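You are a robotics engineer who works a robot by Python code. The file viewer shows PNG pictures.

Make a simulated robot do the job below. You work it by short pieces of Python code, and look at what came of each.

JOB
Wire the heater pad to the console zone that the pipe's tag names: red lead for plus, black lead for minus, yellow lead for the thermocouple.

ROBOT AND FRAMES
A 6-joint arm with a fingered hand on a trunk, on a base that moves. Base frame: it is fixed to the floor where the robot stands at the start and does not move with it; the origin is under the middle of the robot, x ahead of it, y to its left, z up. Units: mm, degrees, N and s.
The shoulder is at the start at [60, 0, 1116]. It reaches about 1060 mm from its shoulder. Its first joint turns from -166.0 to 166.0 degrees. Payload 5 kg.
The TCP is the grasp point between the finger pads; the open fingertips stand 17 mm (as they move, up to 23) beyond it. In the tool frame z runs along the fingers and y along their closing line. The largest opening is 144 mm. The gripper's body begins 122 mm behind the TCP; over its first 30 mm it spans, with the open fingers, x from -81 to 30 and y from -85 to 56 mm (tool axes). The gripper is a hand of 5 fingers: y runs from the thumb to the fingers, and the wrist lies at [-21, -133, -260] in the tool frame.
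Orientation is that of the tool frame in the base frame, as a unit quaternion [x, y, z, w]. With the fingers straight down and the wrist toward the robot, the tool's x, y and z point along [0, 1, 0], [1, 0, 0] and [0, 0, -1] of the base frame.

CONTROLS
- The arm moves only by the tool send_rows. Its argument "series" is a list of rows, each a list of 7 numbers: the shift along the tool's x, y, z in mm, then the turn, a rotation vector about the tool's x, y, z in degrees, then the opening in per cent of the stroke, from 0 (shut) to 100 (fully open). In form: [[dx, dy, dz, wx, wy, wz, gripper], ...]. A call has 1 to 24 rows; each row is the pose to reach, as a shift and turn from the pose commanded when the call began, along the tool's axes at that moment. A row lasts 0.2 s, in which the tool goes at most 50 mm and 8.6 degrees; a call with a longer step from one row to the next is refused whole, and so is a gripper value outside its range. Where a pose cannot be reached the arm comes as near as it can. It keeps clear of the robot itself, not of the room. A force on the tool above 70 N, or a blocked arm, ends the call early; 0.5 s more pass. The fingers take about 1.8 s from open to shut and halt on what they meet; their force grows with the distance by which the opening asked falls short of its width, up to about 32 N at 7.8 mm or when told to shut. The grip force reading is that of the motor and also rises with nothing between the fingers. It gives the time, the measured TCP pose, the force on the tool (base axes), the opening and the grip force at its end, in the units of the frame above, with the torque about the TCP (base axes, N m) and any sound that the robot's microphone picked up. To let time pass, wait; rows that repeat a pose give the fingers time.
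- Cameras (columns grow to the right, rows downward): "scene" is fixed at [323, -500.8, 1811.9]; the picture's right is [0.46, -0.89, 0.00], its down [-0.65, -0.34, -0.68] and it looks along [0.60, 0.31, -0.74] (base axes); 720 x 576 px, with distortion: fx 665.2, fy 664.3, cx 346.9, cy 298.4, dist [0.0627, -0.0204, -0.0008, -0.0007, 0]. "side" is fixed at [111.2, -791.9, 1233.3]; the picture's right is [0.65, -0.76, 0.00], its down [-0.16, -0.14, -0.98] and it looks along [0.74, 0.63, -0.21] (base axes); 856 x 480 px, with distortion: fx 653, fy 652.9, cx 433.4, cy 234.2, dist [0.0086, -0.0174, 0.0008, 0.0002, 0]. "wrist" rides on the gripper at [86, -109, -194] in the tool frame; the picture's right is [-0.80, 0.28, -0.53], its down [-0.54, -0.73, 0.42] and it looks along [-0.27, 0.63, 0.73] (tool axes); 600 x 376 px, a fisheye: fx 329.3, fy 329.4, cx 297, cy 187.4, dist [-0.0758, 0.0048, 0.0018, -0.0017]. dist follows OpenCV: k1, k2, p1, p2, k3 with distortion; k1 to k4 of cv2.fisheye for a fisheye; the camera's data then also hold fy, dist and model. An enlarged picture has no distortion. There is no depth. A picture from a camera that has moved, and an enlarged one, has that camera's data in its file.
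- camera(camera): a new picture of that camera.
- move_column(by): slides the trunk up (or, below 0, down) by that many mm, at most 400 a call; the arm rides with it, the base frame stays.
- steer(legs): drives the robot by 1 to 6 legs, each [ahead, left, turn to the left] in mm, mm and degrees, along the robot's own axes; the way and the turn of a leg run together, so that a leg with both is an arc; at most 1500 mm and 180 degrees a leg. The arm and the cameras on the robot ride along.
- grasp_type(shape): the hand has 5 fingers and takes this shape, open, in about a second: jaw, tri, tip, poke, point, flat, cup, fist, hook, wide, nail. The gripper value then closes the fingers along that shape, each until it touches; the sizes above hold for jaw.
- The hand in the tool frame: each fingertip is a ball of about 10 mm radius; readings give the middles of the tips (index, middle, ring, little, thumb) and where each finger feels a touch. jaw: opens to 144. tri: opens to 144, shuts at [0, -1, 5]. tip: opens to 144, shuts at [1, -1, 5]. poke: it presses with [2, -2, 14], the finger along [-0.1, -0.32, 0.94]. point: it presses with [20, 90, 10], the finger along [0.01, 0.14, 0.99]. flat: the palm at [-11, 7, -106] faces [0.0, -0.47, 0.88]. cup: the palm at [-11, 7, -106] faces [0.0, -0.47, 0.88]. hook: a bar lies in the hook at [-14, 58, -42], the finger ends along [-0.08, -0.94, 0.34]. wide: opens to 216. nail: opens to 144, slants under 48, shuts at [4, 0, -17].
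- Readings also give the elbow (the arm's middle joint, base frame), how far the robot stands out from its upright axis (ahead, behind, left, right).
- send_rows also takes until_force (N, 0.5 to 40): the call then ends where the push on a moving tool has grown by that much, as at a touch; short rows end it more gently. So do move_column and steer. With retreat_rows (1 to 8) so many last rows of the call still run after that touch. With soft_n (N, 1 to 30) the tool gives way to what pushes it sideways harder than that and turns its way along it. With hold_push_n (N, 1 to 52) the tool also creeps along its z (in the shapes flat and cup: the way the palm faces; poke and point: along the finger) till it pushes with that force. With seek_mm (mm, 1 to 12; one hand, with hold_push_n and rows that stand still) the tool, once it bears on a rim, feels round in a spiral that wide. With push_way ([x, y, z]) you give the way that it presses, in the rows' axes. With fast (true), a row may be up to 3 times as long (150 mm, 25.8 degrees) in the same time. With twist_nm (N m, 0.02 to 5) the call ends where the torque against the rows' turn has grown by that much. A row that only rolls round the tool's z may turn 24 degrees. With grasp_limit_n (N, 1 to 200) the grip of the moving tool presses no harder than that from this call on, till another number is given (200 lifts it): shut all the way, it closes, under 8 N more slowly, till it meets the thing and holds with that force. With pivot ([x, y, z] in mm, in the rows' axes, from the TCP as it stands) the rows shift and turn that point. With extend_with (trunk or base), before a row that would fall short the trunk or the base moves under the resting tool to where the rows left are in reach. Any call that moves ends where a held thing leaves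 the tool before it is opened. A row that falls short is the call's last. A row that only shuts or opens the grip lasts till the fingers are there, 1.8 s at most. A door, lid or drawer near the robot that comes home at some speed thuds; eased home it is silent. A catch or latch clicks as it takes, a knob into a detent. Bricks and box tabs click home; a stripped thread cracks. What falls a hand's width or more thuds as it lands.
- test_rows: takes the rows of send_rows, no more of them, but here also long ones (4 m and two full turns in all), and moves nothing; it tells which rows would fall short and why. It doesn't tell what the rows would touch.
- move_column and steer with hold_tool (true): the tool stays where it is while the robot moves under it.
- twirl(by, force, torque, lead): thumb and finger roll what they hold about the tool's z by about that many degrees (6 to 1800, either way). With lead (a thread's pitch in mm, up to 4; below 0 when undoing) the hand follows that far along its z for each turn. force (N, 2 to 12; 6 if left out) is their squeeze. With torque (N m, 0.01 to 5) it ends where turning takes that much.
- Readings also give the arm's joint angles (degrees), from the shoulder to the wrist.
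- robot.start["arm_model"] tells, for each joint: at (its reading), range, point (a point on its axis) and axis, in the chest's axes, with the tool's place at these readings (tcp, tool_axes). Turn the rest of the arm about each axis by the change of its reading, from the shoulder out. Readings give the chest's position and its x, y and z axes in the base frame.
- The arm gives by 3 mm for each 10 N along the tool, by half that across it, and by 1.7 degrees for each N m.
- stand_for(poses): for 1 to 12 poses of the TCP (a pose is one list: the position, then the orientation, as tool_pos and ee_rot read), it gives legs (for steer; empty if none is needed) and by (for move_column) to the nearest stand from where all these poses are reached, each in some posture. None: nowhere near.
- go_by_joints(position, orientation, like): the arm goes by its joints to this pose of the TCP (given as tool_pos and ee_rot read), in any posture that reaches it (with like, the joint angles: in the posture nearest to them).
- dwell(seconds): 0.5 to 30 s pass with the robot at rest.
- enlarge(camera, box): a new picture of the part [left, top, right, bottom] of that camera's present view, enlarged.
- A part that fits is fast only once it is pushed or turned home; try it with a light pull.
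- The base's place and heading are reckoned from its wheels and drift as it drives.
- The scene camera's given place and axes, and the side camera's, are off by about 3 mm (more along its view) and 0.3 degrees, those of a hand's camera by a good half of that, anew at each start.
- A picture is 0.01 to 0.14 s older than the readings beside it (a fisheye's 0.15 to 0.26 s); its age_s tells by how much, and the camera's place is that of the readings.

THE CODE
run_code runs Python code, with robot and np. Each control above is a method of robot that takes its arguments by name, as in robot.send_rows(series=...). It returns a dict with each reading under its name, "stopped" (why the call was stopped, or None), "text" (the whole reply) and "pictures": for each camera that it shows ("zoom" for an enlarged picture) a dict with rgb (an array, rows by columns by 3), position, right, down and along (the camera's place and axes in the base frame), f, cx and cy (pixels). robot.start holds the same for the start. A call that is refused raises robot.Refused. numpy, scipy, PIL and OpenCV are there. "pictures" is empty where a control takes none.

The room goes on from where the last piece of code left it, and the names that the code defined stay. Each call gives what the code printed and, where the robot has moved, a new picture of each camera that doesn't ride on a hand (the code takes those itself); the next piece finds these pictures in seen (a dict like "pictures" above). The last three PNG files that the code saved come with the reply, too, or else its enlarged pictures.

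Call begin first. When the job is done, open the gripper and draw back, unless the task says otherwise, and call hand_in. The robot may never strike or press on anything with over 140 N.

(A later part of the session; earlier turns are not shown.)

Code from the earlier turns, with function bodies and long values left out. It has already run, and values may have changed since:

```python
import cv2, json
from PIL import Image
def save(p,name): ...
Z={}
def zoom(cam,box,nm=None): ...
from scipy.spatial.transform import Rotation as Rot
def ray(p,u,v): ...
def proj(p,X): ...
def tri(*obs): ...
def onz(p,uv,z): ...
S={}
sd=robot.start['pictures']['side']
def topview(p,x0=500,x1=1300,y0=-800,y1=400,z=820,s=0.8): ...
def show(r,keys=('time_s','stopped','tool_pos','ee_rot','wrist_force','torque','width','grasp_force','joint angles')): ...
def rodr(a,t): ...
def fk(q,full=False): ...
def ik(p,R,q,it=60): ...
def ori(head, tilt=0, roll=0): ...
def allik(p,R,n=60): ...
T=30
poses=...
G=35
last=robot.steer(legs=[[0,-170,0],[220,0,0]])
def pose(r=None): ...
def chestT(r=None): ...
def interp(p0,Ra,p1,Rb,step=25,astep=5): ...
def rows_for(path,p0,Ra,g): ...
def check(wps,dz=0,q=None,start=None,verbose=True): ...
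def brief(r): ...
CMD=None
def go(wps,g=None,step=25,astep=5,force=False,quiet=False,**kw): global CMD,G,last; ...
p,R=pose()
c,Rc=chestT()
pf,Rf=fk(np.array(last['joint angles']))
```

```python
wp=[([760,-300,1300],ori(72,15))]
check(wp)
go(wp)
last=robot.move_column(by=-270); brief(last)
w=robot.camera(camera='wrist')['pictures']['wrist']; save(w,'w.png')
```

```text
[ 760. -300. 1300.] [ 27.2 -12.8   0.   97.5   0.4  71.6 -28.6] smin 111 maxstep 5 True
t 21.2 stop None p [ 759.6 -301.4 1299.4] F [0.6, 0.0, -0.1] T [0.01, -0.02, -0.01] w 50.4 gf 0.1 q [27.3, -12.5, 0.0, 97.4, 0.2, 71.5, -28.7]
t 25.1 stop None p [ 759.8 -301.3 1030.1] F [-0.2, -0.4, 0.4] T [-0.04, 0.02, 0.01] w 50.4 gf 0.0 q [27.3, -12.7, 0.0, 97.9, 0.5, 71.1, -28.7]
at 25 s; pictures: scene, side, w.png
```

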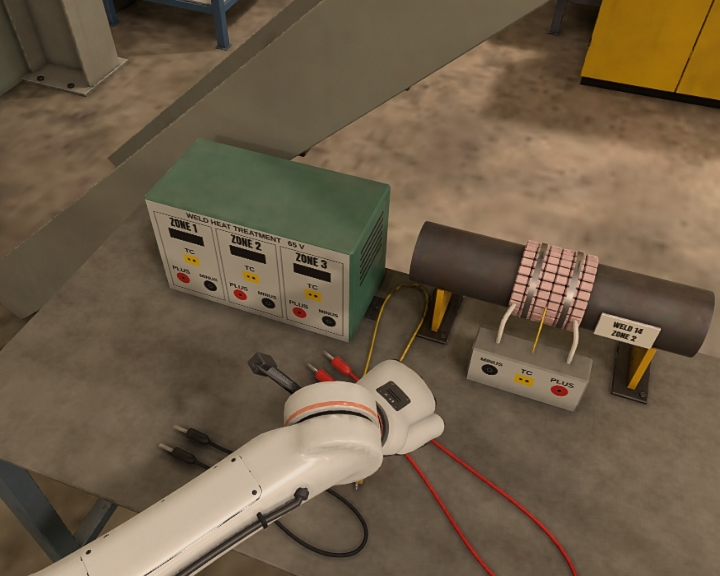

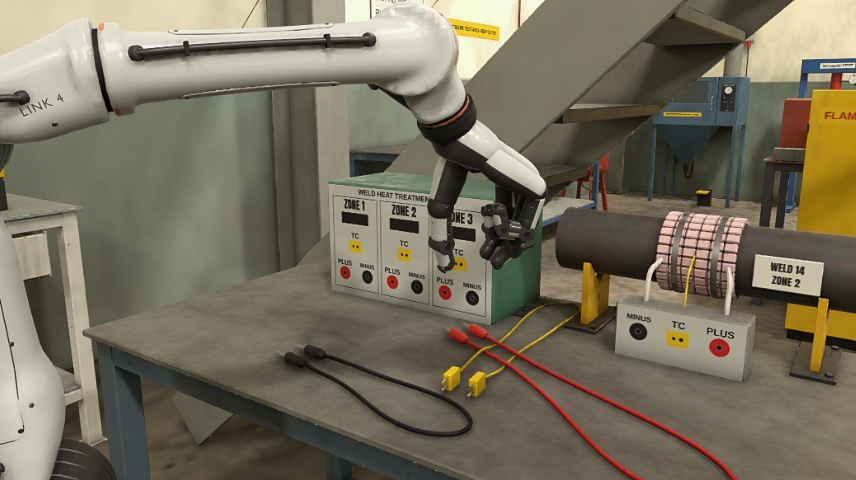

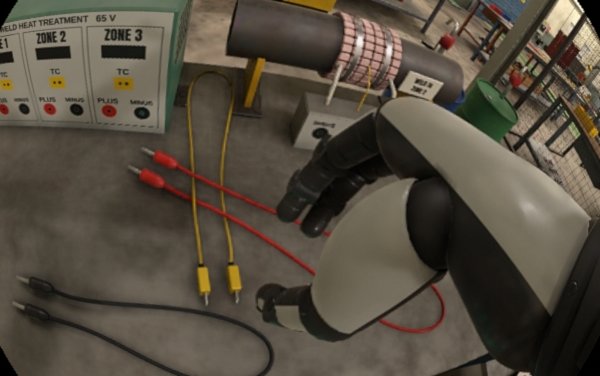

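```python
from scipy import ndimage as ndi
NOM={k:robot.start['pictures'][k] for k in ('scene','side')}
SZ={'scene':(720,576),'side':(856,480),'wrist':(600,376)}
def wristnow():
    return robot.camera(camera='wrist')['pictures']['wrist']
def look(cam,X,hw=50,nm=None,w=None):
    p=NOM[cam] if cam!='wrist' else (w or wristnow())
    u,v=proj(p,np.array(X,float));W,H=SZ[cam];hh=hw*H/W
    u=np.clip(u,hw,W-hw);v=np.clip(v,hh,H-hh)
    r=robot.enlarge(camera=cam,box=[int(round(u-hw)),int(round(v-hh)),int(round(u+hw)),int(round(v+hh))]);q=r['pictures']['zoom']
    q['cam']=cam;q['tool']=pose()
    if nm: Z[nm]=q;save(q,nm+'.png')
    return q
HD=5.6
N=np.array([np.cos(np.radians(HD)),np.sin(np.radians(HD)),0]);RT=np.array([N[1],-N[0],0]);UP=np.array([0,0,1.])
def rect(p,C,half=30,s=6):
    a=np.arange(-half*s,half*s+1)/s;A,B=np.meshgrid(a,a)
    P=C+A[...,None]*RT-B[...,None]*UP
    uv=proj(p,P.reshape(-1,3)).reshape(A.shape+(2,)).astype(np.float32)
    return cv2.remap(p['rgb'],uv[...,0],uv[...,1],cv2.INTER_LINEAR,borderValue=(0,0,255)),P
def detect(p,C,kind):
    s=6;im,P=rect(p,C,34,s);f=im.astype(float);r,g,b=f[...,0],f[...,1],f[...,2];lum=f.mean(2)
    if kind=='P': m=(r>1.7*g)&(r>60)
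    elif kind=='T': m=(b<0.5*g)&(r>90)&(g>0.55*r)
    else: m=lum<0.55*np.percentile(lum,70)
    m=ndi.binary_fill_holes(m);m=ndi.binary_opening(m,np.ones((13,13)))
    lab,n=ndi.label(m)
    if n==0: return None
    ar=ndi.sum(m,lab,range(1,n+1));k=np.argmax(ar)+1;mm=lab==k
    if mm[0].any() or mm[-1].any() or mm[:,0].any() or mm[:,-1].any(): return None
    X=P[mm].mean(0);return X,ar[k-1]/s/s,proj(p,X)
LM={'cP':S['cP'],'cM':S['cM'],'cT':(S['cTl']+S['cTr'])/2,'c3P':S['c3P'],'c3M':S['c3M'],'c1M':S['c1M'],'pM':S['pM'],'pP':S['pP'],'pT':(S['pTl']+S['pTr'])/2}
LM['c3T']=LM['cT']+S['c3P']-S['cP'];LM['c1T']=LM['cT']+S['c1M']-S['cM'];LM['c1P']=LM['cP']+S['c1M']-S['cM']
OBS=[]
def collect(p,names,cam):
    for n in names:
        u,v=proj(p,LM[n]);H,W=p['rgb'].shape[:2]
        if not(15<u<W-15 and 15<v<H-15):continue
        d=detect(p,LM[n],n[-1])
        if d is None: continue
        OBS.append(dict(cam=cam,p={k:v for k,v in p.items() if k!='rgb'},n=n,uv=d[2],area=d[1]));print(cam,n,d[0]-LM[n],round(d[1]))
CN=[k for k in LM if k[0]=='c'];PN=[k for k in LM if k[0]=='p']
collect(Z['a'],PN,'scene');collect(Z['b'],CN,'scene');collect(Z['f'],PN,'side');collect(Z['g'],CN,'side')
q=look('wrist',LM['c3P']+[0,20,30],100,'w1');print({k:v for k,v in q.items() if k!='rgb'});print({k:v for k,v in w.items() if k!='rgb'})
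collect(q,CN,'wrist')
```

```text
scene pM [-0.3  3.1 -2.5] 625
scene pP [-0.3  2.9 -1.6] 632
scene pT [-0.3  3.  -1.7] 784
scene cP [-0.5  4.6 -3.3] 646
scene cM [-0.4  4.5 -3.1] 632
scene cT [-0.4  4.3 -2.5] 796
scene c3P [-0.4  4.2 -2.7] 643
scene c3M [-0.4  4.  -2.7] 630
scene c1M [-0.5  5.1 -3.4] 628
scene c3T [-0.4  4.1 -2.1] 799
scene c1T [-0.5  5.  -2.7] 810
scene c1P [-0.5  5.3 -3.6] 657
side pM [ 0.3 -3.3  1.3] 621
side pP [ 0.3 -3.1  1.3] 618
side pT [ 0.3 -3.3  1.3] 772
side cP [ 0.5 -5.   1.2] 628
side cM [ 0.5 -4.7  1.1] 627
side cT [ 0.5 -4.6  1. ] 783
side c3P [ 0.4 -4.5  1.2] 626
side c3M [ 0.4 -4.3  1.2] 624
side c1M [ 0.5 -5.1  1.1] 622
side c3T [ 0.4 -4.   1. ] 785
side c1T [ 0.5 -5.   1.1] 794
{'position': array([ 667.2, -235.6, 1239.3]), 'right': array([-0. , -0.9,  0.3]), 'down': array([-0.8, -0.2, -0.5]), 'along': array([ 0.6, -0.3, -0.8]), 'f': 404.1, 'cx': 723.7, 'cy': 502.4, 'age_s': 0.221, 'cam': 'wrist', 'tool': (array([ 759.8, -301.3, 1030.1]), array([[ 0.3,  1. ,  0.1],
       [ 0.9, -0.3,  0.2],
       [ 0.3,  0. , -1. ]]))}
{'position': array([ 667.2, -235.6, 1239.3]), 'right': array([-0. , -0.9,  0.3]), 'down': array([-0.8, -0.2, -0.5]), 'along': array([ 0.6, -0.3, -0.8]), 'f': 329.3, 'cx': 297.0, 'cy': 187.4, 'fy': 329.4, 'dist': array([-0.1,  0. ,  0. , -0. ]), 'model': 'fisheye', 'age_s': 0.221}
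wrist cP [ 0.4 -4.4  3.4] 609
wrist cM [ 0.4 -3.9  3.7] 599
wrist cT [ 0.4 -4.   3.5] 748
wrist c3P [ 0.3 -3.4  4.3] 602
wrist c3M [ 0.3 -2.9  4.6] 581
wrist c1M [ 0.4 -4.5  2.9] 596
wrist c3T [ 0.3 -2.7  4.2] 749
wrist c1T [ 0.4 -4.5  2.9] 769
wrist c1P [ 0.5 -4.7  2.6] 626
at 25 s; pictures: w1.png
```

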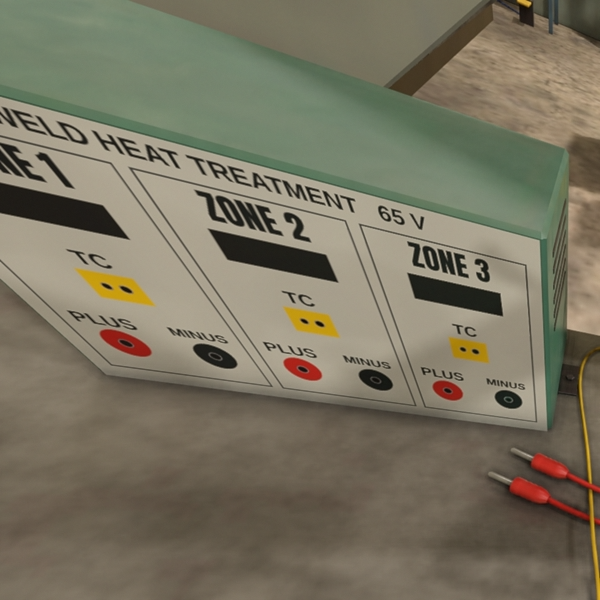

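```python
import io,contextlib
def gather(names):
    w=wristnow();n0=len(OBS)
    for n in names:
        X=LM[n];u,v=proj(w,X)
        if not(30<u<570 and 25<v<350) or (X-w['position'])@w['along']<50: continue
        q=look('wrist',X,50,w=w)
        with contextlib.redirect_stdout(io.StringIO()): collect(q,[n],'wrist')
    print([(o['n'],round(o['area'])) for o in OBS[n0:]])
    return w
ims=[]
for p,R,nms in [([870,-150,960],ori(72,30),CN+PN),([850,-50,950],ori(45,30),CN),([880,60,950],ori(5.6,30),CN),([900,10,900],ori(5.6,40),CN),([880,-100,930],ori(-5,35),CN),([880,-400,950],ori(-10,35),PN),([930,-480,950],ori(5.6,30),PN),([960,-540,900],ori(5.6,40),PN),([900,-560,950],ori(45,30),PN+CN)]:
    go([(p,R)]);robot.dwell(seconds=0.5);last=robot.dwell(seconds=0.5);ims.append(gather(nms)['rgb'])
Image.fromarray(np.vstack([np.hstack(ims[i:i+3]) for i in (0,3,6)])).save('m.png')
```

```text
t 27.8 stop None p [ 871.5 -151.8  962.3] F [1.2, -0.2, 1.4] T [-0.01, -0.01, 0.01] w 50.4 gf 0.0 q [10.5, -4.2, 0.0, 103.3, 16.4, 48.4, -10.3]
[('cP', 624), ('cM', 616), ('cT', 773), ('c3P', 619), ('c3M', 611), ('c1M', 611), ('c3T', 773), ('c1T', 778), ('c1P', 629)]
t 30.5 stop None p [846.8 -48.8 947.6] F [-1.0, -0.1, -0.2] T [0.03, 0.03, 0.03] w 50.4 gf 0.0 q [-17.5, -10.6, 0.0, 111.9, -44.8, 47.4, 78.0]
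[('cP', 623), ('cM', 615), ('cT', 774), ('c3P', 617), ('c3M', 605), ('c1M', 610), ('c3T', 765), ('c1T', 780), ('c1P', 630)]
t 33.5 stop None p [880.4  60.2 950.3] F [1.1, -0.8, 0.7] T [-0.01, 0.01, -0.01] w 50.4 gf 0.0 q [-39.3, 18.8, 0.0, 77.6, -79.4, 103.7, 106.1]
[('cP', 636), ('cM', 621), ('cT', 787), ('c3P', 621), ('c3M', 613), ('c1M', 628), ('c3T', 769), ('c1T', 806)]
t 35.5 stop None p [899.6   9.6 899.3] F [-0.1, 0.4, 0.7] T [0.05, -0.02, 0.03] w 50.4 gf 0.1 q [-35.3, 12.4, 0.0, 97.0, -79.5, 82.5, 130.0]
[('cP', 639), ('cM', 631), ('cT', 793), ('c3P', 629), ('c3M', 619), ('c3T', 777)]
t 37.9 stop None p [881.2 -98.4 930. ] F [0.1, -0.1, -0.2] T [0.0, 0.0, 0.02] w 50.4 gf 0.0 q [-26.5, 8.2, 0.0, 95.7, -77.3, 90.9, 119.3]
[('c3P', 623), ('c3M', 614), ('c3T', 772)]
t 41.9 stop None p [ 879.3 -399.2  948.6] F [0.0, -0.6, 0.5] T [0.0, -0.03, 0.01] w 50.4 gf 0.0 q [8.1, 2.0, 0.0, 100.6, -66.0, 64.3, 107.1]
[('pM', 606), ('pP', 596), ('pT', 744)]
t 44.8 stop None p [ 929.6 -480.4  951.2] F [0.5, -0.3, -0.5] T [0.0, -0.03, -0.01] w 50.4 gf 0.0 q [20.9, 12.0, 0.0, 86.3, -44.6, 51.6, 75.4]
[('pM', 588), ('pP', 580), ('pT', 728)]
t 47.0 stop None p [ 960.2 -542.8  899.4] F [-0.3, -0.1, 0.2] T [0.01, 0.01, 0.03] w 50.4 gf 0.1 q [27.5, 17.1, 0.0, 90.8, -39.5, 28.2, 87.4]
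[('pP', 592), ('pT', 743)]
t 50.1 stop None p [ 897.5 -558.6  949.2] F [0.7, 0.9, -0.4] T [-0.01, -0.01, 0.0] w 50.4 gf 0.1 q [43.3, 20.7, 0.0, 74.7, 16.9, 55.6, -17.1]
[('pM', 600), ('pP', 601), ('pT', 751)]
at 51 s; pictures: scene, side, m.png
```

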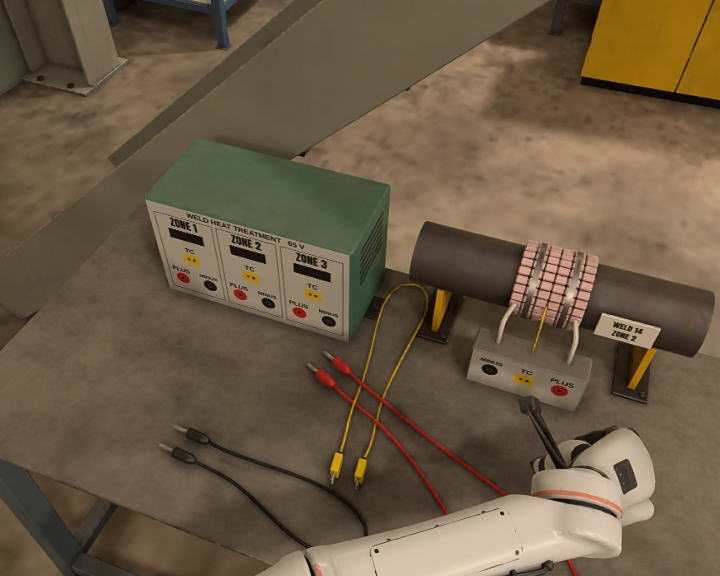

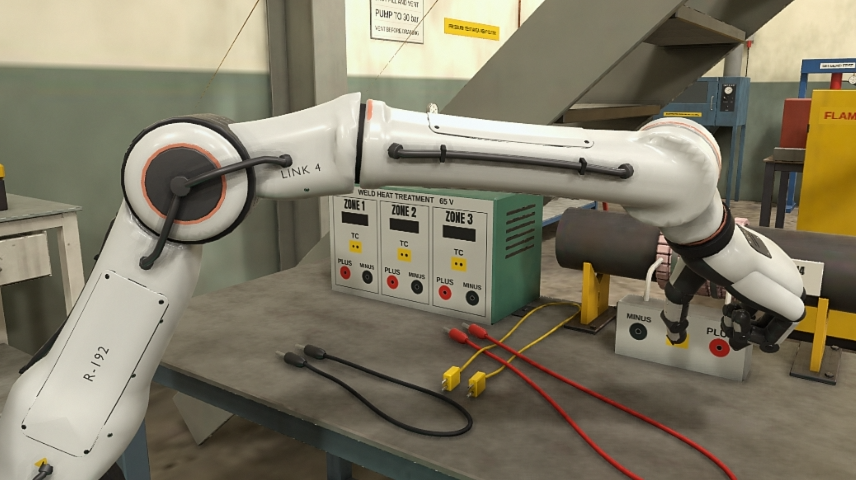

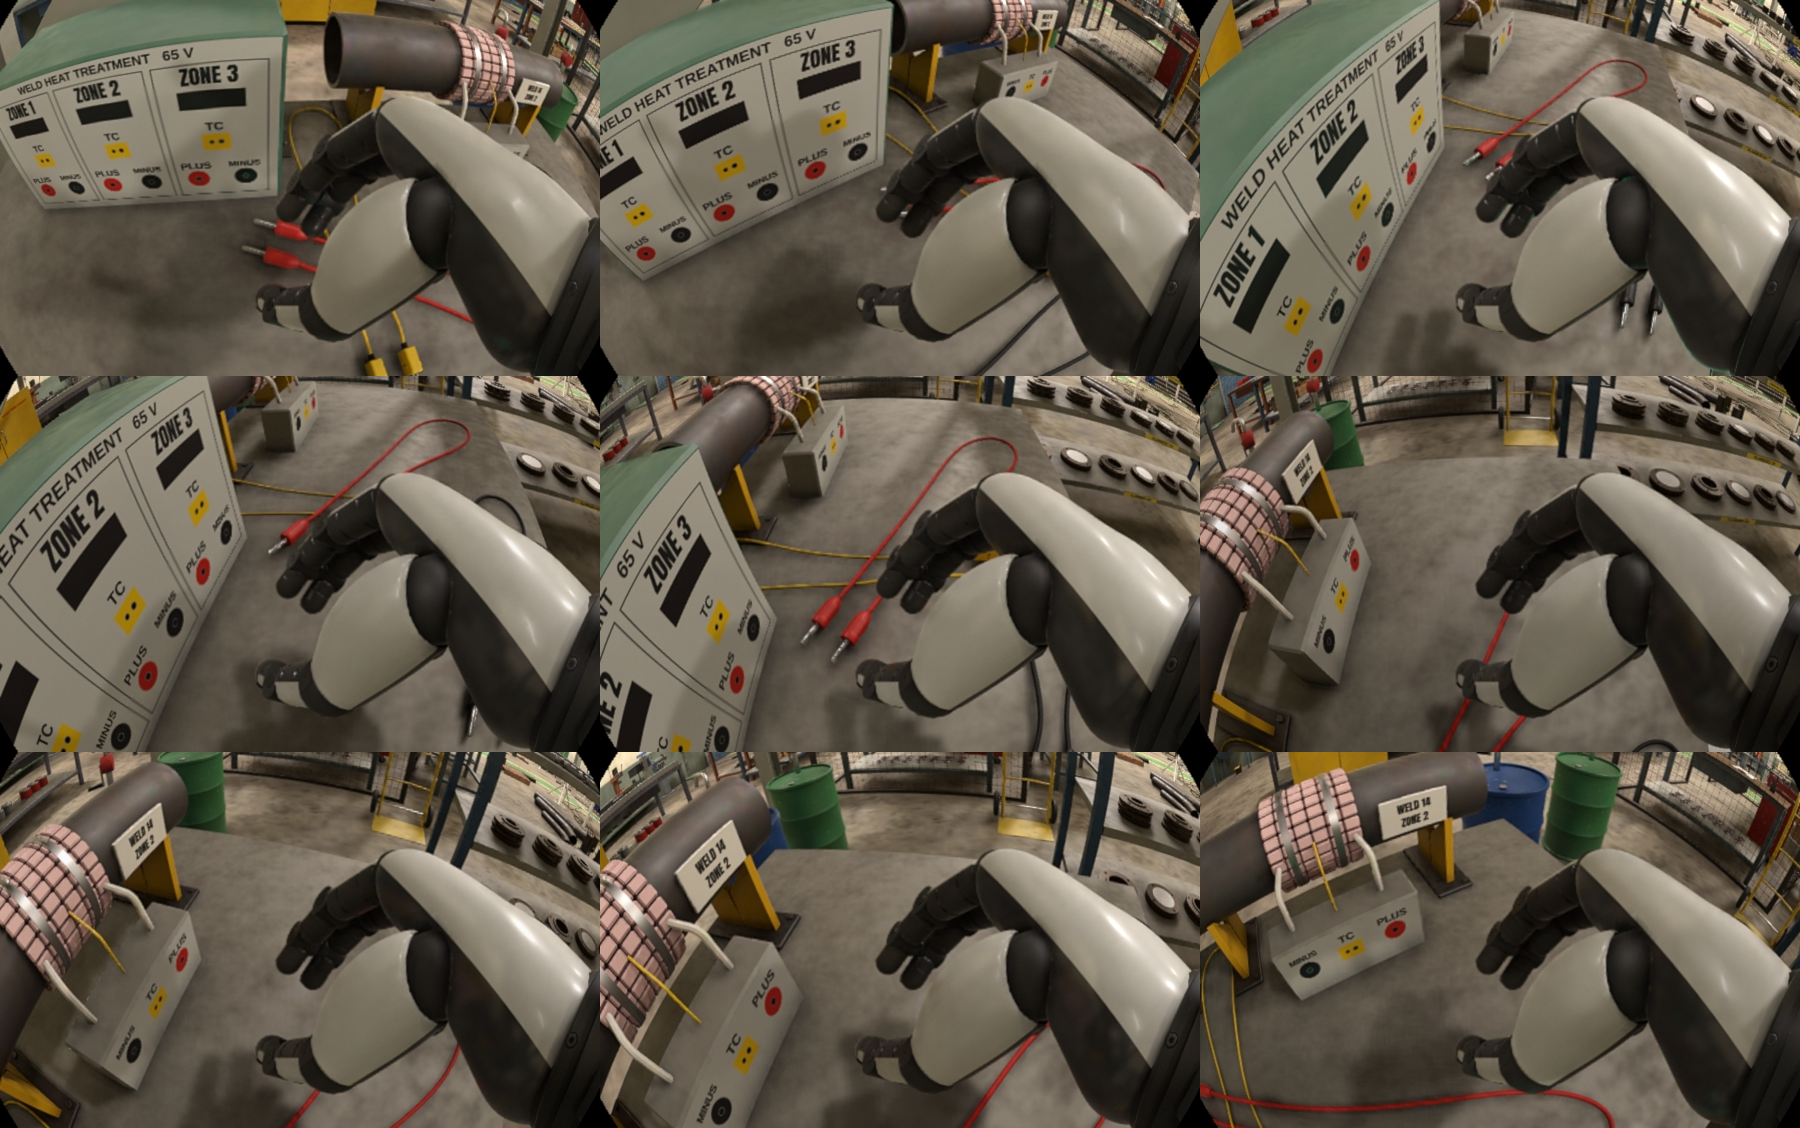

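```python
from scipy.optimize import least_squares
names=list(LM)
def corr_with(p,d):
    Rc=np.c_[p['right'],p['down'],p['along']];Rc=Rot.from_matrix(Rc).as_matrix()
    Rn=Rc@Rot.from_rotvec(np.radians(d[3:])).as_matrix()
    q=dict(p);q['position']=np.array(p['position'])+Rc@d[:3];q['right'],q['down'],q['along']=Rn.T;return q
CI={'wrist':0,'scene':1,'side':2}
def res(x,pr=True):
    D=x[:18].reshape(3,6);L=x[18:].reshape(-1,3);r=[]
    for o in OBS:
        q=corr_with(o['p'],D[CI[o['cam']]]);X=L[names.index(o['n'])]
        r+=list((proj(q,X)-o['uv'])/q['f']*((X-q['position'])@q['along'])/(0.5 if o['cam']=='wrist' else 0.2))
    if pr: r+=list(D[0]/[2,2,2,.2,.2,.2])+list(D[1]/[6,6,8,.5,.5,.5])+list(D[2]/[6,6,8,.5,.5,.5])
    return np.array(r)
x0=np.r_[np.zeros(18),np.array([LM[n] for n in names]).ravel()]
sol=least_squares(res,x0,loss='soft_l1');D=sol.x[:18].reshape(3,6);L=dict(zip(names,sol.x[18:].reshape(-1,3)))
np.set_printoptions(precision=2)
print(D)
for n in names: print(n,L[n],L[n]-LM[n])
r=res(sol.x,False).reshape(-1,2)
for o,e in zip(OBS,r):
    if o['cam']=='wrist': print(o['n'],np.round(o['p']['tool'][0]),e*.5)
print('fixed rms',np.sqrt(np.mean([e@e for o,e in zip(OBS,r) if o['cam']!='wrist']))*.2)
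for a,b in [('c1P','c3M'),('pM','pP')]:
    d=L[a]-L[b];print(np.degrees(np.arctan2(-d[0],d[1])),np.linalg.norm(d))
```

```text
[[-1.81  5.52  1.39  0.26  0.02  0.16]
 [-0.28  0.87  3.82  0.09  0.27 -0.33]
 [-1.47  0.82 -1.21  0.02 -0.   -0.05]]
cP [1011.98   83.4   862.86] [-0.15 -3.55  0.52]
cM [1018.47   23.63  862.92] [ 0.42 -2.78  0.25]
cT [1015.17   53.57  922.9 ] [ 0.1  -2.84  0.33]
c3P [1025.38  -41.18  863.1 ] [ 0.96 -2.31  0.22]
c3M [1031.78 -100.92  863.22] [ 1.19 -2.03  0.14]
c1M [1004.88  148.21  862.8 ] [-0.56 -3.98  0.54]
pM [1066.26 -403.96  862.78] [ 4.29 -0.71 -0.83]
pP [1079.36 -523.47  862.88] [ 6.06 -0.7  -1.41]
pT [1072.87 -463.7   862.8 ] [ 5.63 -0.61 -1.31]
c3T [1028.52  -70.99  923.18] [ 1.17 -1.58  0.06]
c1T [1001.52  178.1   922.86] [-0.94 -4.09  0.7 ]
c1P [998.16 207.56 863.11] [-1.36 -5.17  1.18]
cP [ 760. -301. 1030.] [ 0.31 -0.32]
cM [ 760. -301. 1030.] [ 0.35 -0.4 ]
cT [ 760. -301. 1030.] [ 0.33 -0.43]
c3P [ 760. -301. 1030.] [ 0.48 -0.4 ]
c3M [ 760. -301. 1030.] [ 0.59 -0.38]
c1M [ 760. -301. 1030.] [ 0.24 -0.26]
c3T [ 760. -301. 1030.] [ 0.49 -0.54]
c1T [ 760. -301. 1030.] [ 0.21 -0.32]
c1P [ 760. -301. 1030.] [ 0.17 -0.25]
cP [ 872. -152.  962.] [-0.15  0.39]
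cM [ 872. -152.  962.] [0.07 0.27]
cT [ 872. -152.  962.] [0.04 0.22]
c3P [ 872. -152.  962.] [0.11 0.  ]
c3M [ 872. -152.  962.] [ 0.12 -0.18]
c1M [ 872. -152.  962.] [-0.26  0.68]
c3T [ 872. -152.  962.] [ 0.15 -0.17]
c1T [ 872. -152.  962.] [-0.22  0.72]
c1P [ 872. -152.  962.] [-0.38  1.01]
cP [847. -49. 948.] [-0.27  1.86]
cM [847. -49. 948.] [-0.38  1.7 ]
cT [847. -49. 948.] [-0.4   1.66]
c3P [847. -49. 948.] [-0.47  1.49]
c3M [847. -49. 948.] [-0.44  1.48]
c1M [847. -49. 948.] [-0.08  2.08]
c3T [847. -49. 948.] [-0.49  1.44]
c1T [847. -49. 948.] [-0.09  1.98]
c1P [847. -49. 948.] [0.07 2.19]
cP [881.  60. 950.] [-0.23 -1.32]
cM [881.  60. 950.] [-0.3  -1.47]
cT [881.  60. 950.] [-0.26 -1.53]
c3P [881.  60. 950.] [-0.32 -1.56]
c3M [881.  60. 950.] [-0.49 -1.63]
c1M [881.  60. 950.] [-0.09 -1.11]
c3T [881.  60. 950.] [-0.38 -1.77]
c1T [881.  60. 950.] [-0.09 -1.27]
cP [900.   9. 899.] [0.29 0.01]
cM [900.   9. 899.] [ 0.08 -0.14]
cT [900.   9. 899.] [ 0.24 -0.14]
c3P [900.   9. 899.] [ 0.   -0.19]
c3M [900.   9. 899.] [-0.1  -0.16]
c3T [900.   9. 899.] [ 0.01 -0.26]
c3P [881. -98. 930.] [0.1  1.91]
c3M [881. -98. 930.] [0.18 1.54]
c3T [881. -98. 930.] [0.13 1.36]
pM [ 879. -400.  949.] [0.1  0.18]
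pP [ 879. -400.  949.] [-0.32  0.63]
pT [ 879. -400.  949.] [-0.12  0.43]
pM [ 930. -480.  951.] [ 0.88 -0.18]
pP [ 930. -480.  951.] [ 0.61 -0.39]
pT [ 930. -480.  951.] [ 0.67 -0.35]
pP [ 960. -543.  899.] [0.88 0.16]
pT [ 960. -543.  899.] [1.14 0.1 ]
pM [ 898. -558.  949.] [-0.4   0.06]
pP [ 898. -558.  949.] [-0.56 -0.44]
pT [ 898. -558.  949.] [-0.5  -0.26]
fixed rms 0.09074454664024784
6.219808468478721 310.31075047920706
6.252547905553589 120.21851770641017
at 51 s; pictures: none, as the robot has not moved
```

```python
def cor(p,cam=None): return corr_with(p,D[CI[cam or p['cam']]])
HD=6.2
N=np.array([np.cos(np.radians(HD)),np.sin(np.radians(HD)),0]);RT=np.array([N[1],-N[0],0])
for n,a,b in [('k1 tip',(137,308),(153,217)),('k1 rear',(448,457),(427,323)),('k2 tip',(263,146),(339,149)),('k2 rear',(569,285),(613,247))]:
    S[n],e=tri((cor(Z['j'],'scene'),a),(cor(Z['h'],'side'),b)); print(n,S[n],e)
for n,a,b in [('r1 tip',(145,231),(200,195)),('r1 rear',(401,445),(441,326)),('r2 tip',(299,112),(404,150)),('r2 rear',(553,321),(648,276))]:
    S[n],e=tri((cor(Z['k'],'scene'),a),(cor(Z['i'],'side'),b)); print(n,S[n],e)
def heading(d): return np.degrees(np.arctan2(d[1],d[0]))
def unit(v): return np.array(v,float)/np.linalg.norm(v)
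last=robot.grasp_type(shape='tip')
def grip(g,n=1,**kw):
    global last,G
    G=g;last=robot.send_rows(series=[[0,0,0,0,0,0,g]]*n,**kw);return last
grip(21);print(last['width'],last['fingertips'])
a=unit(S['r2 tip']-S['r2 rear']);hd=heading(a);Rg=ori(hd,30)
Cg=S['r2 rear']+a*23      # pinch point on plug axis
PZ=np.array([0,0,4.5])
def tcp_for(C,R): return np.array(C)-R@PZ
Ph=tcp_for(Cg+Rg[:,1]*3+[0,0,35],Rg)
go([([900,-300,950],ori(60,30)),(Ph+[0,0,50],Rg),(Ph,Rg)])
def three(X,hw=(40,45,70),tag=''):
    w=wristnow()
    return [look('scene',X,hw[0],'sc'+tag),look('side',X,hw[1],'sd'+tag),look('wrist',X,hw[2],'wr'+tag,w=w)]
_=three(Cg+[0,0,15])
```

```text
k1 tip [692.28  32.65 827.15] [0.39 0.39]
k1 rear [694.08 -37.15 827.22] [0.34 0.34]
k2 tip [731.49  33.39 827.08] [0.29 0.29]
k2 rear [733.86 -35.82 827.18] [0.28 0.28]
r1 tip [ 950.27 -100.66  827.18] [0.29 0.29]
r1 rear [ 929.07 -167.26  827.66] [0.44 0.44]
r2 tip [ 989.31 -112.76  827.03] [0.18 0.18]
r2 rear [ 967.41 -179.28  827.71] [0.33 0.33]
30.2 [[-0.5, 23.9, 4.8], [-12.1, -4.6, -66.9], [-35.2, -10.4, -78.7], [-52.0, -11.7, -87.4], [0.1, -25.4, 3.8]]
t 58.9 stop None p [ 982.  -163.4  866.1] F [-0.3, -0.2, 0.6] T [-0.01, 0.0, 0.01] w 30.2 gf 0.1 q [9.3, 15.8, 0.0, 93.1, 24.7, 37.5, -13.7]
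at 59 s; pictures: scene, side, sc.png, sd.png, wr.png
```

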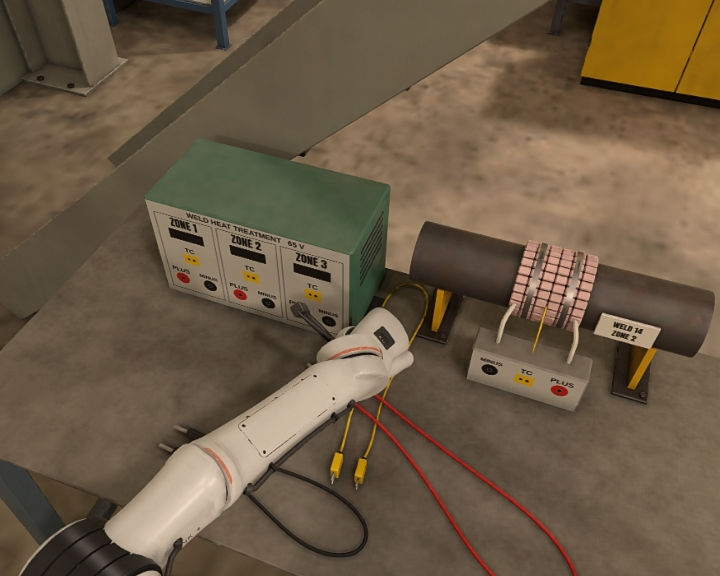

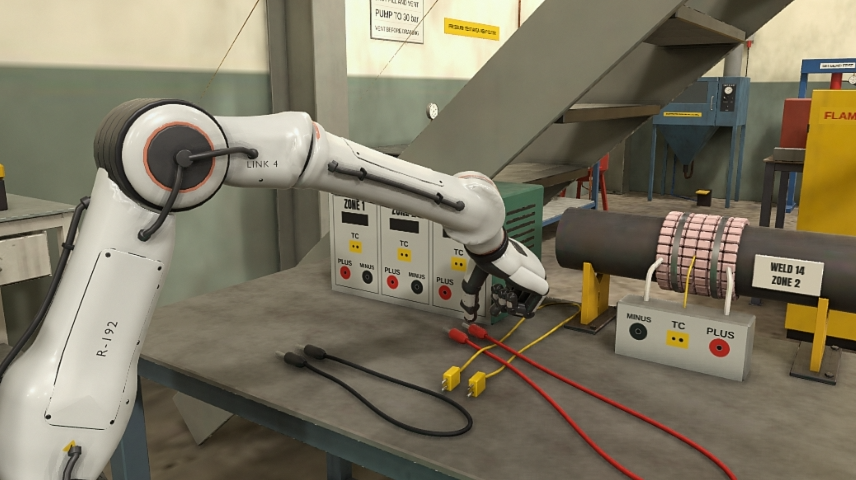

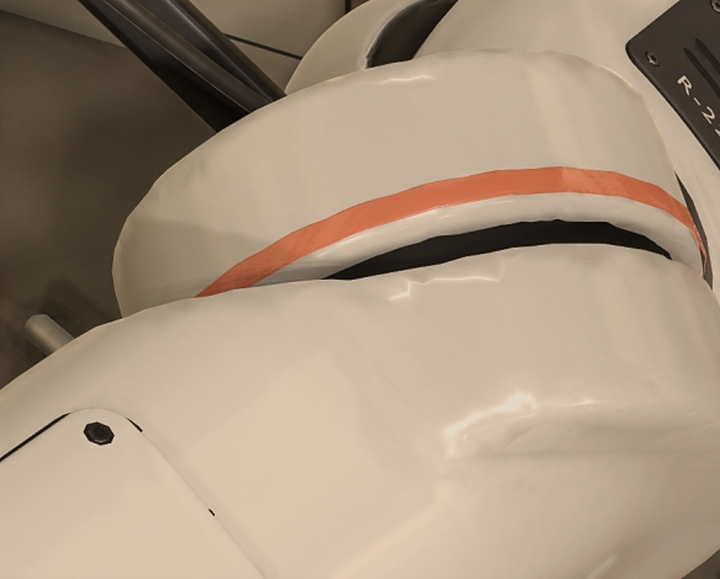

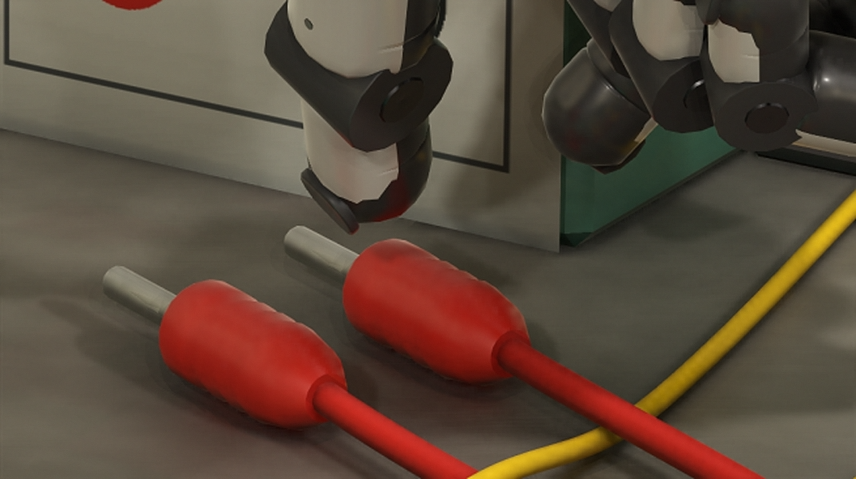

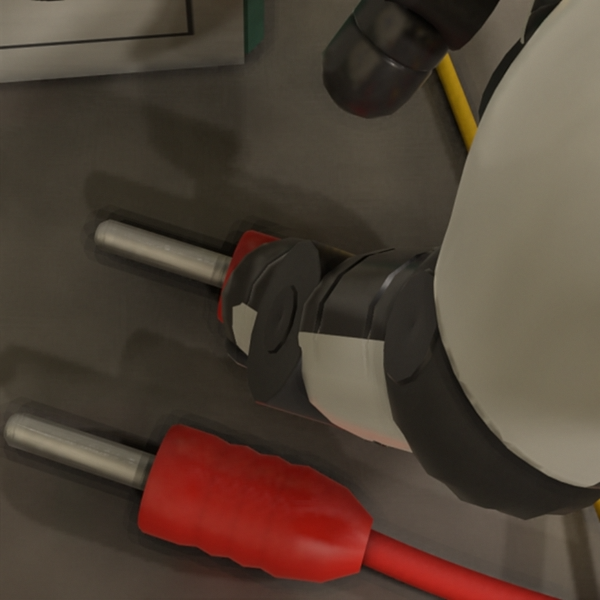

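```python
def overlay(q,pts=(),tips=True,c=None):
    c=c or cor(q);im=q['rgb'].copy();p,R=q['tool']
    for X in pts:
        u,v=proj(c,np.array(X));cv2.drawMarker(im,(int(u),int(v)),(0,255,255),cv2.MARKER_CROSS,14,1)
    if tips:
        for i in (0,4):
            X=p+R@np.array(last['fingertips'][i]);u,v=proj(c,X);r=10*c['f']/((X-c['position'])@c['along'])
            cv2.circle(im,(int(u),int(v)),int(r),(0,255,0),1)
    return im
pts=[S[k] for k in ('r1 tip','r1 rear','r2 tip','r2 rear')]
Image.fromarray(overlay(Z['sd'],pts)).save('o1.png');Image.fromarray(np.hstack([overlay(Z['wr'],pts),overlay(Z['wr'],pts,c=Z['wr'])])).save('o2.png')
```

```text
at 59 s; pictures: o1.png, o2.png
```

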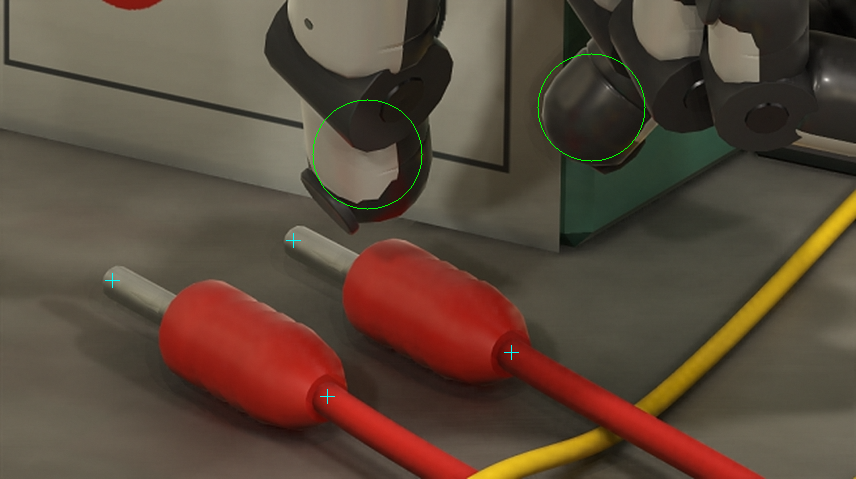

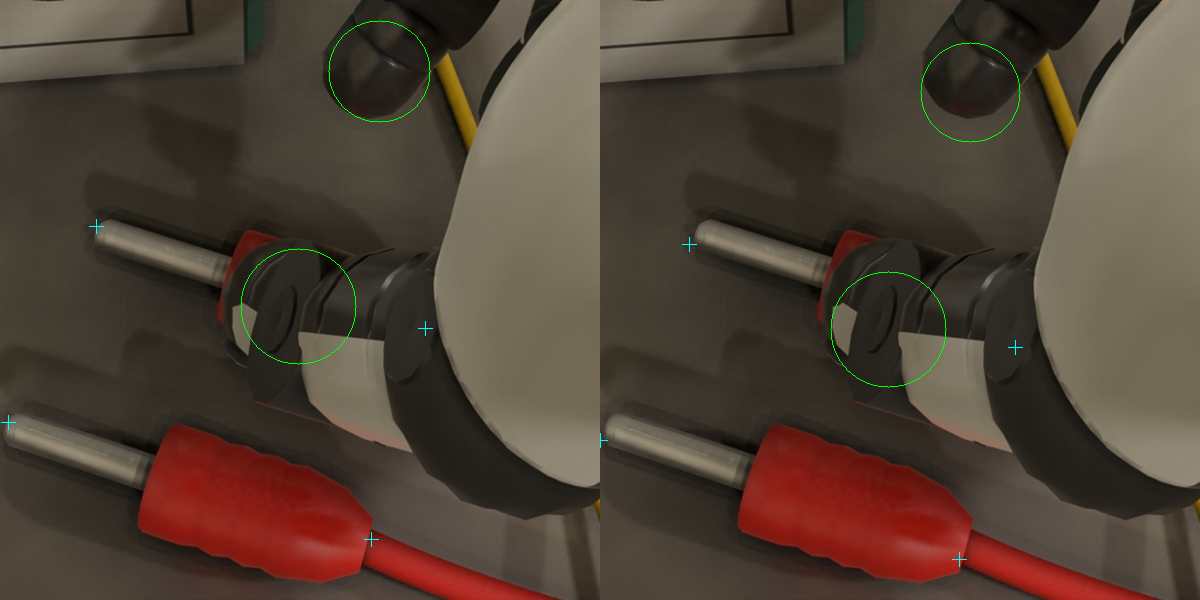

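```python
Pg=tcp_for(Cg+Rg[:,1]*3,Rg)
go([(Pg+[0,0,15],Rg)],step=10)
go([(Pg+[0,0,-3],Rg)],step=2,until_force=3)
print(last['text'])
_=three(Cg+[0,0,5])
```

```text
t 60.0 stop None p [ 975.3 -158.   847.3] F [0.0, -0.8, 0.0] T [-0.02, -0.03, 0.0] w 30.2 gf 0.0 q [8.8, 15.4, 0.0, 96.6, 27.9, 34.2, -15.3]
STOPPED stopped in row 7: the force on the tool changed by as much as was asked; the commanded pose now lies on the row's line, as far along as the tool got
t 61.8 stop stopped in row 7: the force on the tool changed by as much as was asked; the commanded pose now lies on the row's line, as far along as the tool got p [ 975.1 -158.5  837.7] F [-0.4, -0.4, 1.1] T [-0.01, 0.02, 0.03] w 30.8 gf 0.1 q [8.9, 15.9, 0.0, 97.0, 29.2, 33.5, -16.4]
time_s: 61.8
tool_pos: [975.1, -158.5, 837.7]
ee_rot: [0.784, 0.566, 0.208, -0.15]
wrist_force: [-0.4, -0.4, 1.1]
torque: [-0.01, 0.02, 0.03]
width: 30.8
grasp_force: 0.1
shape: tip
fingertips: [[-0.5, 23.9, 4.8], [-12.1, -4.6, -66.9], [-35.2, -10.4, -78.7], [-52.0, -11.7, -87.4], [-0.6, -26.0, 4.7]]
touch: [-, -, -, -, [-7.1, -30.2, 15.0]]
joint angles: [8.9, 15.9, 0.0, 97.0, 29.2, 33.5, -16.4]
elbow: [413.3, -197.5, 1177.8]
joints allow a turn about the tool's z of: [0.0, 0.0]
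trunk travel left (down, up): [-258.0, 332.0]
robot x, y, heading: [222.6, -174.0, -0.4]
stands out: [813.0, 319.0, 319.0, 319.0]
chest position: [222.1, -174.6, 848.0]
chest axes: [[1.0, -0.0029, -0.0011], [0.0029, 1.0, -0.0002], [0.0011, 0.0002, 1.0]]
stopped in row 7: the force on the tool changed by as much as was asked; the commanded pose now lies on the row's line, as far along as the tool got
at 62 s; pictures: scene, side, sc.png, sd.png, wr.png
```

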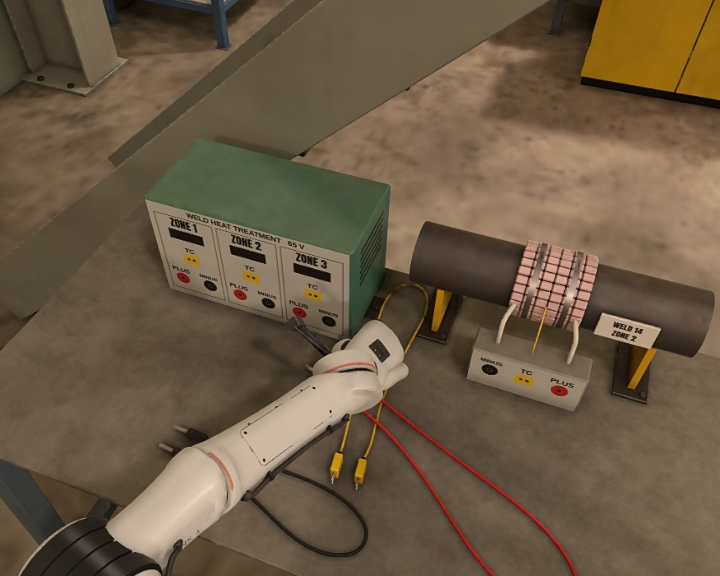

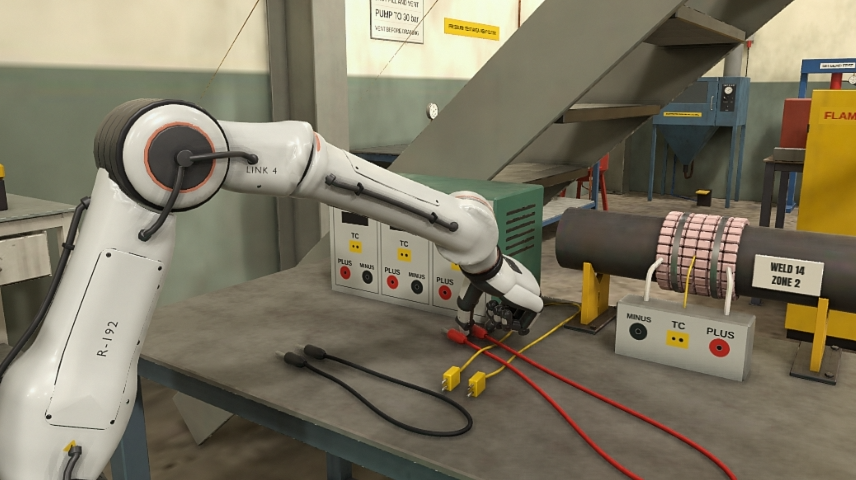

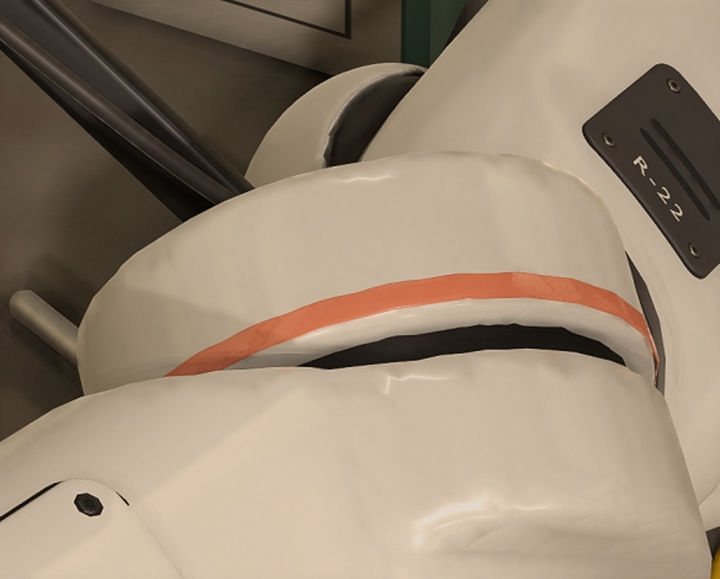

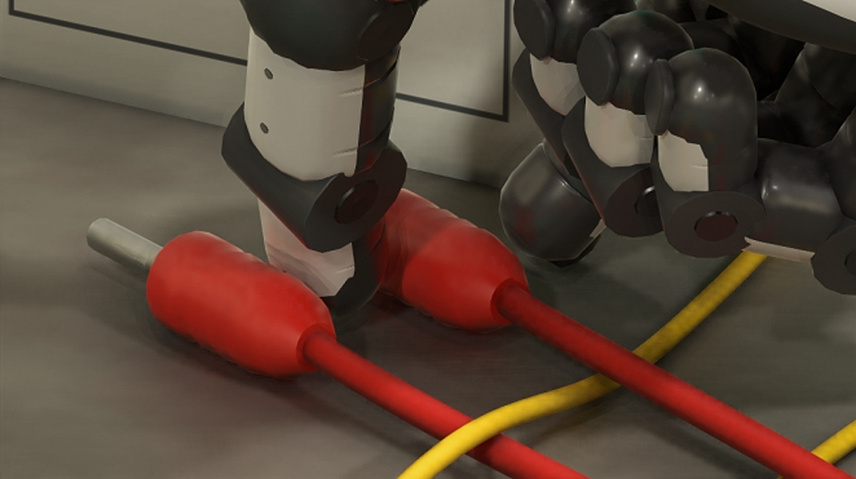

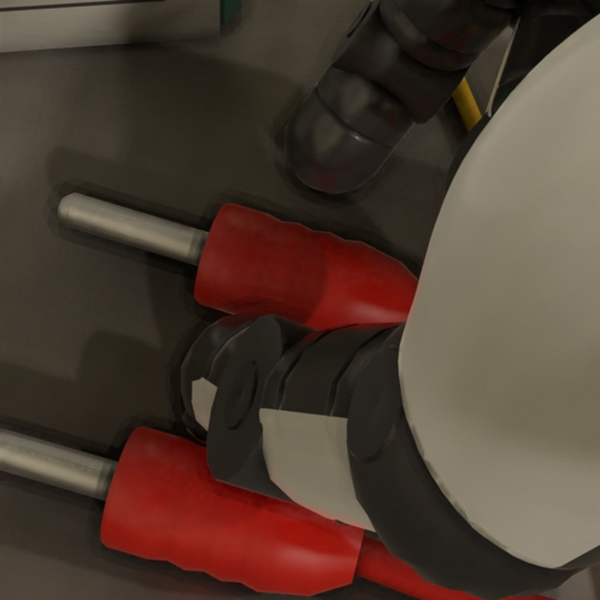

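```python
def rel(d,g=None,n=1,hold=0,**kw):
    global last,G
    if g is not None:G=g
    p,R=pose();d=R.T@np.array(d,float)
    rows=[list(map(float,np.r_[d*k/n,0,0,0,G])) for k in range(1,n+1)];rows+=[rows[-1]]*hold
    last=robot.send_rows(series=rows,**kw);brief(last);return last
rel(-Rg[:,1]*1.5+[0,0,-1.5],n=2,hold=3);print(last.get('touch'))
grip(0,3,grasp_limit_n=15);brief(last);print(last['fingertips'],last.get('touch'))
_=three(Cg+[0,0,5])
```

```text
t 63.3 stop None p [ 974.9 -159.3  838.5] F [0.83, -0.42, 3.36] T [0.06, 0.05, 0.0] w 30.5 gf 0.0 q [8.9, 15.8, 0.0, 97.3, 29.4, 33.3, -16.5]
[None, None, None, None, [-7.7, -28.1, 16.8]]
t 64.8 stop None p [ 974.6 -157.2  837.3] F [-0.98, -0.18, 3.96] T [0.0, 0.07, -0.01] w 12.6 gf 14.9 q [8.9, 15.7, 0.0, 97.4, 29.5, 33.3, -16.5]
[[1.8, 15.6, 6.3], [-11.9, -5.2, -74.6], [-34.9, -9.8, -84.6], [-51.0, -10.4, -93.7], [0.4, -19.0, 3.5]] [[0.6, 7.9, 6.1], None, None, None, [-1.0, -11.8, 9.3]]
at 65 s; pictures: scene, side, sc.png, sd.png, wr.png
```

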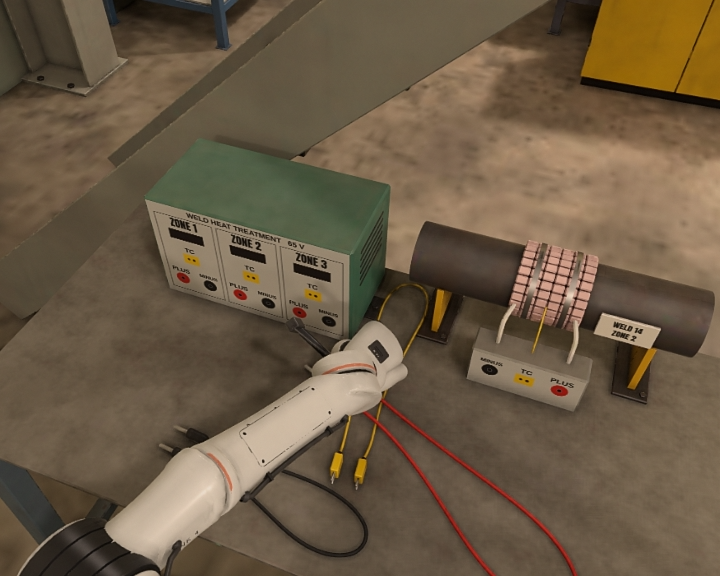

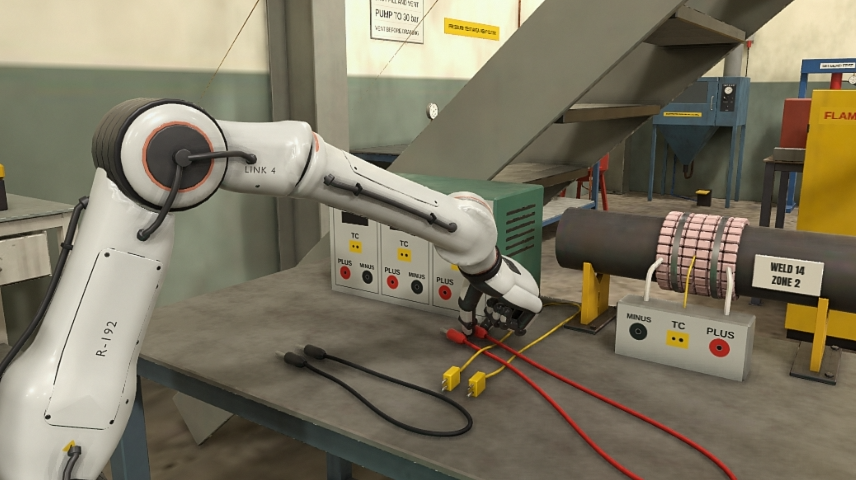

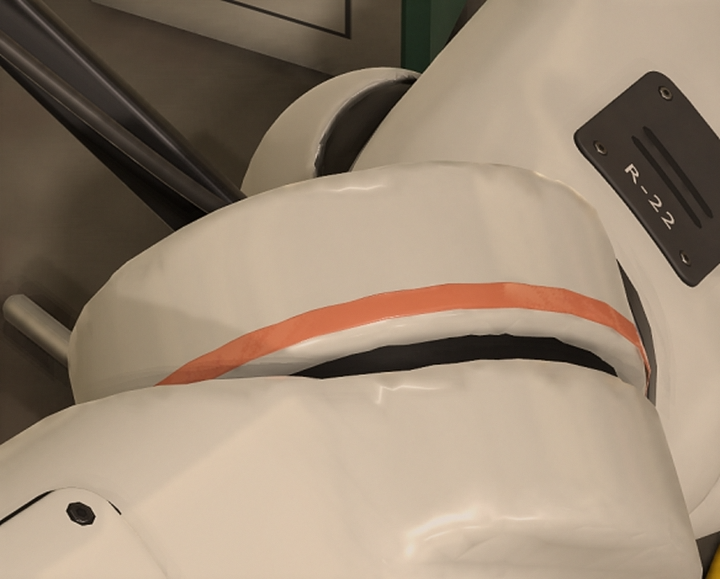

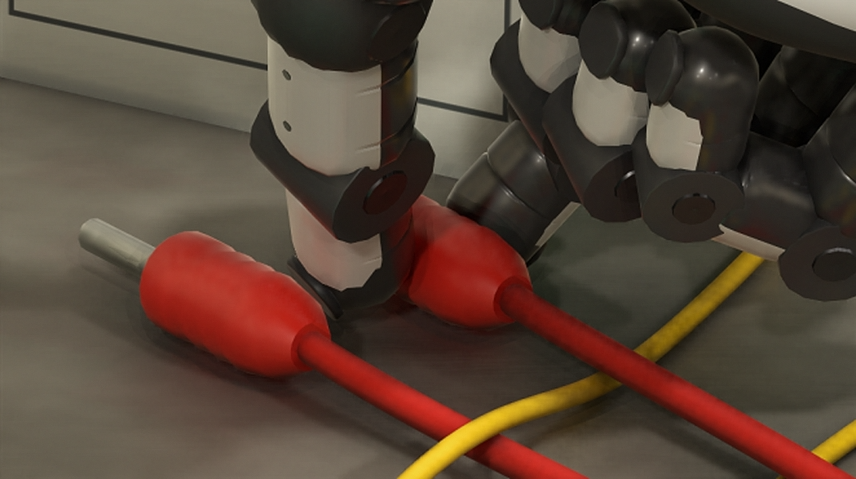

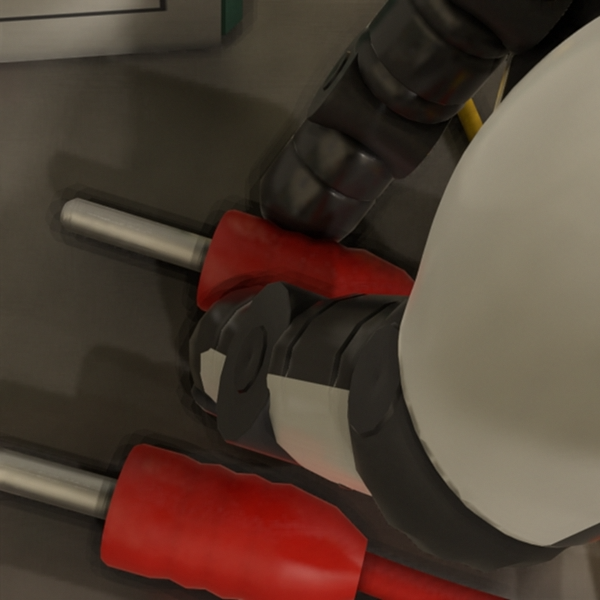

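```python
def tinfo(): print('tips',last['fingertips'][0],last['fingertips'][4],'touch',last.get('touch'))
rel([0,0,24],n=4,hold=2);tinfo()
p,R=pose();q1=look('wrist',p+R@[15,0,10],60,'wa')
grip(0,5,grasp_limit_n=200);brief(last);tinfo()
last=robot.dwell(seconds=2);brief(last);tinfo()
q2=look('wrist',p+R@[15,0,10],60,'wb');q3=look('side',p,45,'sd')
```

```text
t 66.2 stop None p [ 975.4 -157.4  862.2] F [0.06, 0.41, -0.08] T [0.01, 0.02, -0.04] w 11.5 gf 6.6 q [8.9, 15.0, 0.0, 94.9, 25.4, 36.7, -13.4]
tips [0.9, 15.5, 4.7] [0.7, -16.6, 4.3] touch [[-0.4, 9.3, 6.4], None, None, None, [-0.7, -8.2, 7.9]]
t 67.3 stop None p [ 975.6 -157.4  862.2] F [0.08, -0.28, -0.34] T [0.02, 0.04, -0.02] w 10.3 gf 15.0 q [8.9, 15.0, 0.0, 94.9, 25.4, 36.6, -13.5]
tips [0.9, 15.5, 4.7] [0.7, -16.6, 4.3] touch [[0.6, 9.3, 6.7], None, None, None, [1.0, -9.3, 8.0]]
t 69.3 stop None p [ 975.6 -157.4  862.2] F [0.29, 0.09, -0.33] T [-0.01, -0.03, 0.01] w 10.3 gf 14.2 q [8.9, 15.0, 0.0, 94.9, 25.4, 36.6, -13.5]
tips [0.9, 15.5, 4.7] [0.7, -16.6, 4.3] touch [[0.2, 8.8, 6.9], None, None, None, [-0.1, -8.6, 8.0]]
at 69 s; pictures: scene, side, wa.png, wb.png, sd.png
```

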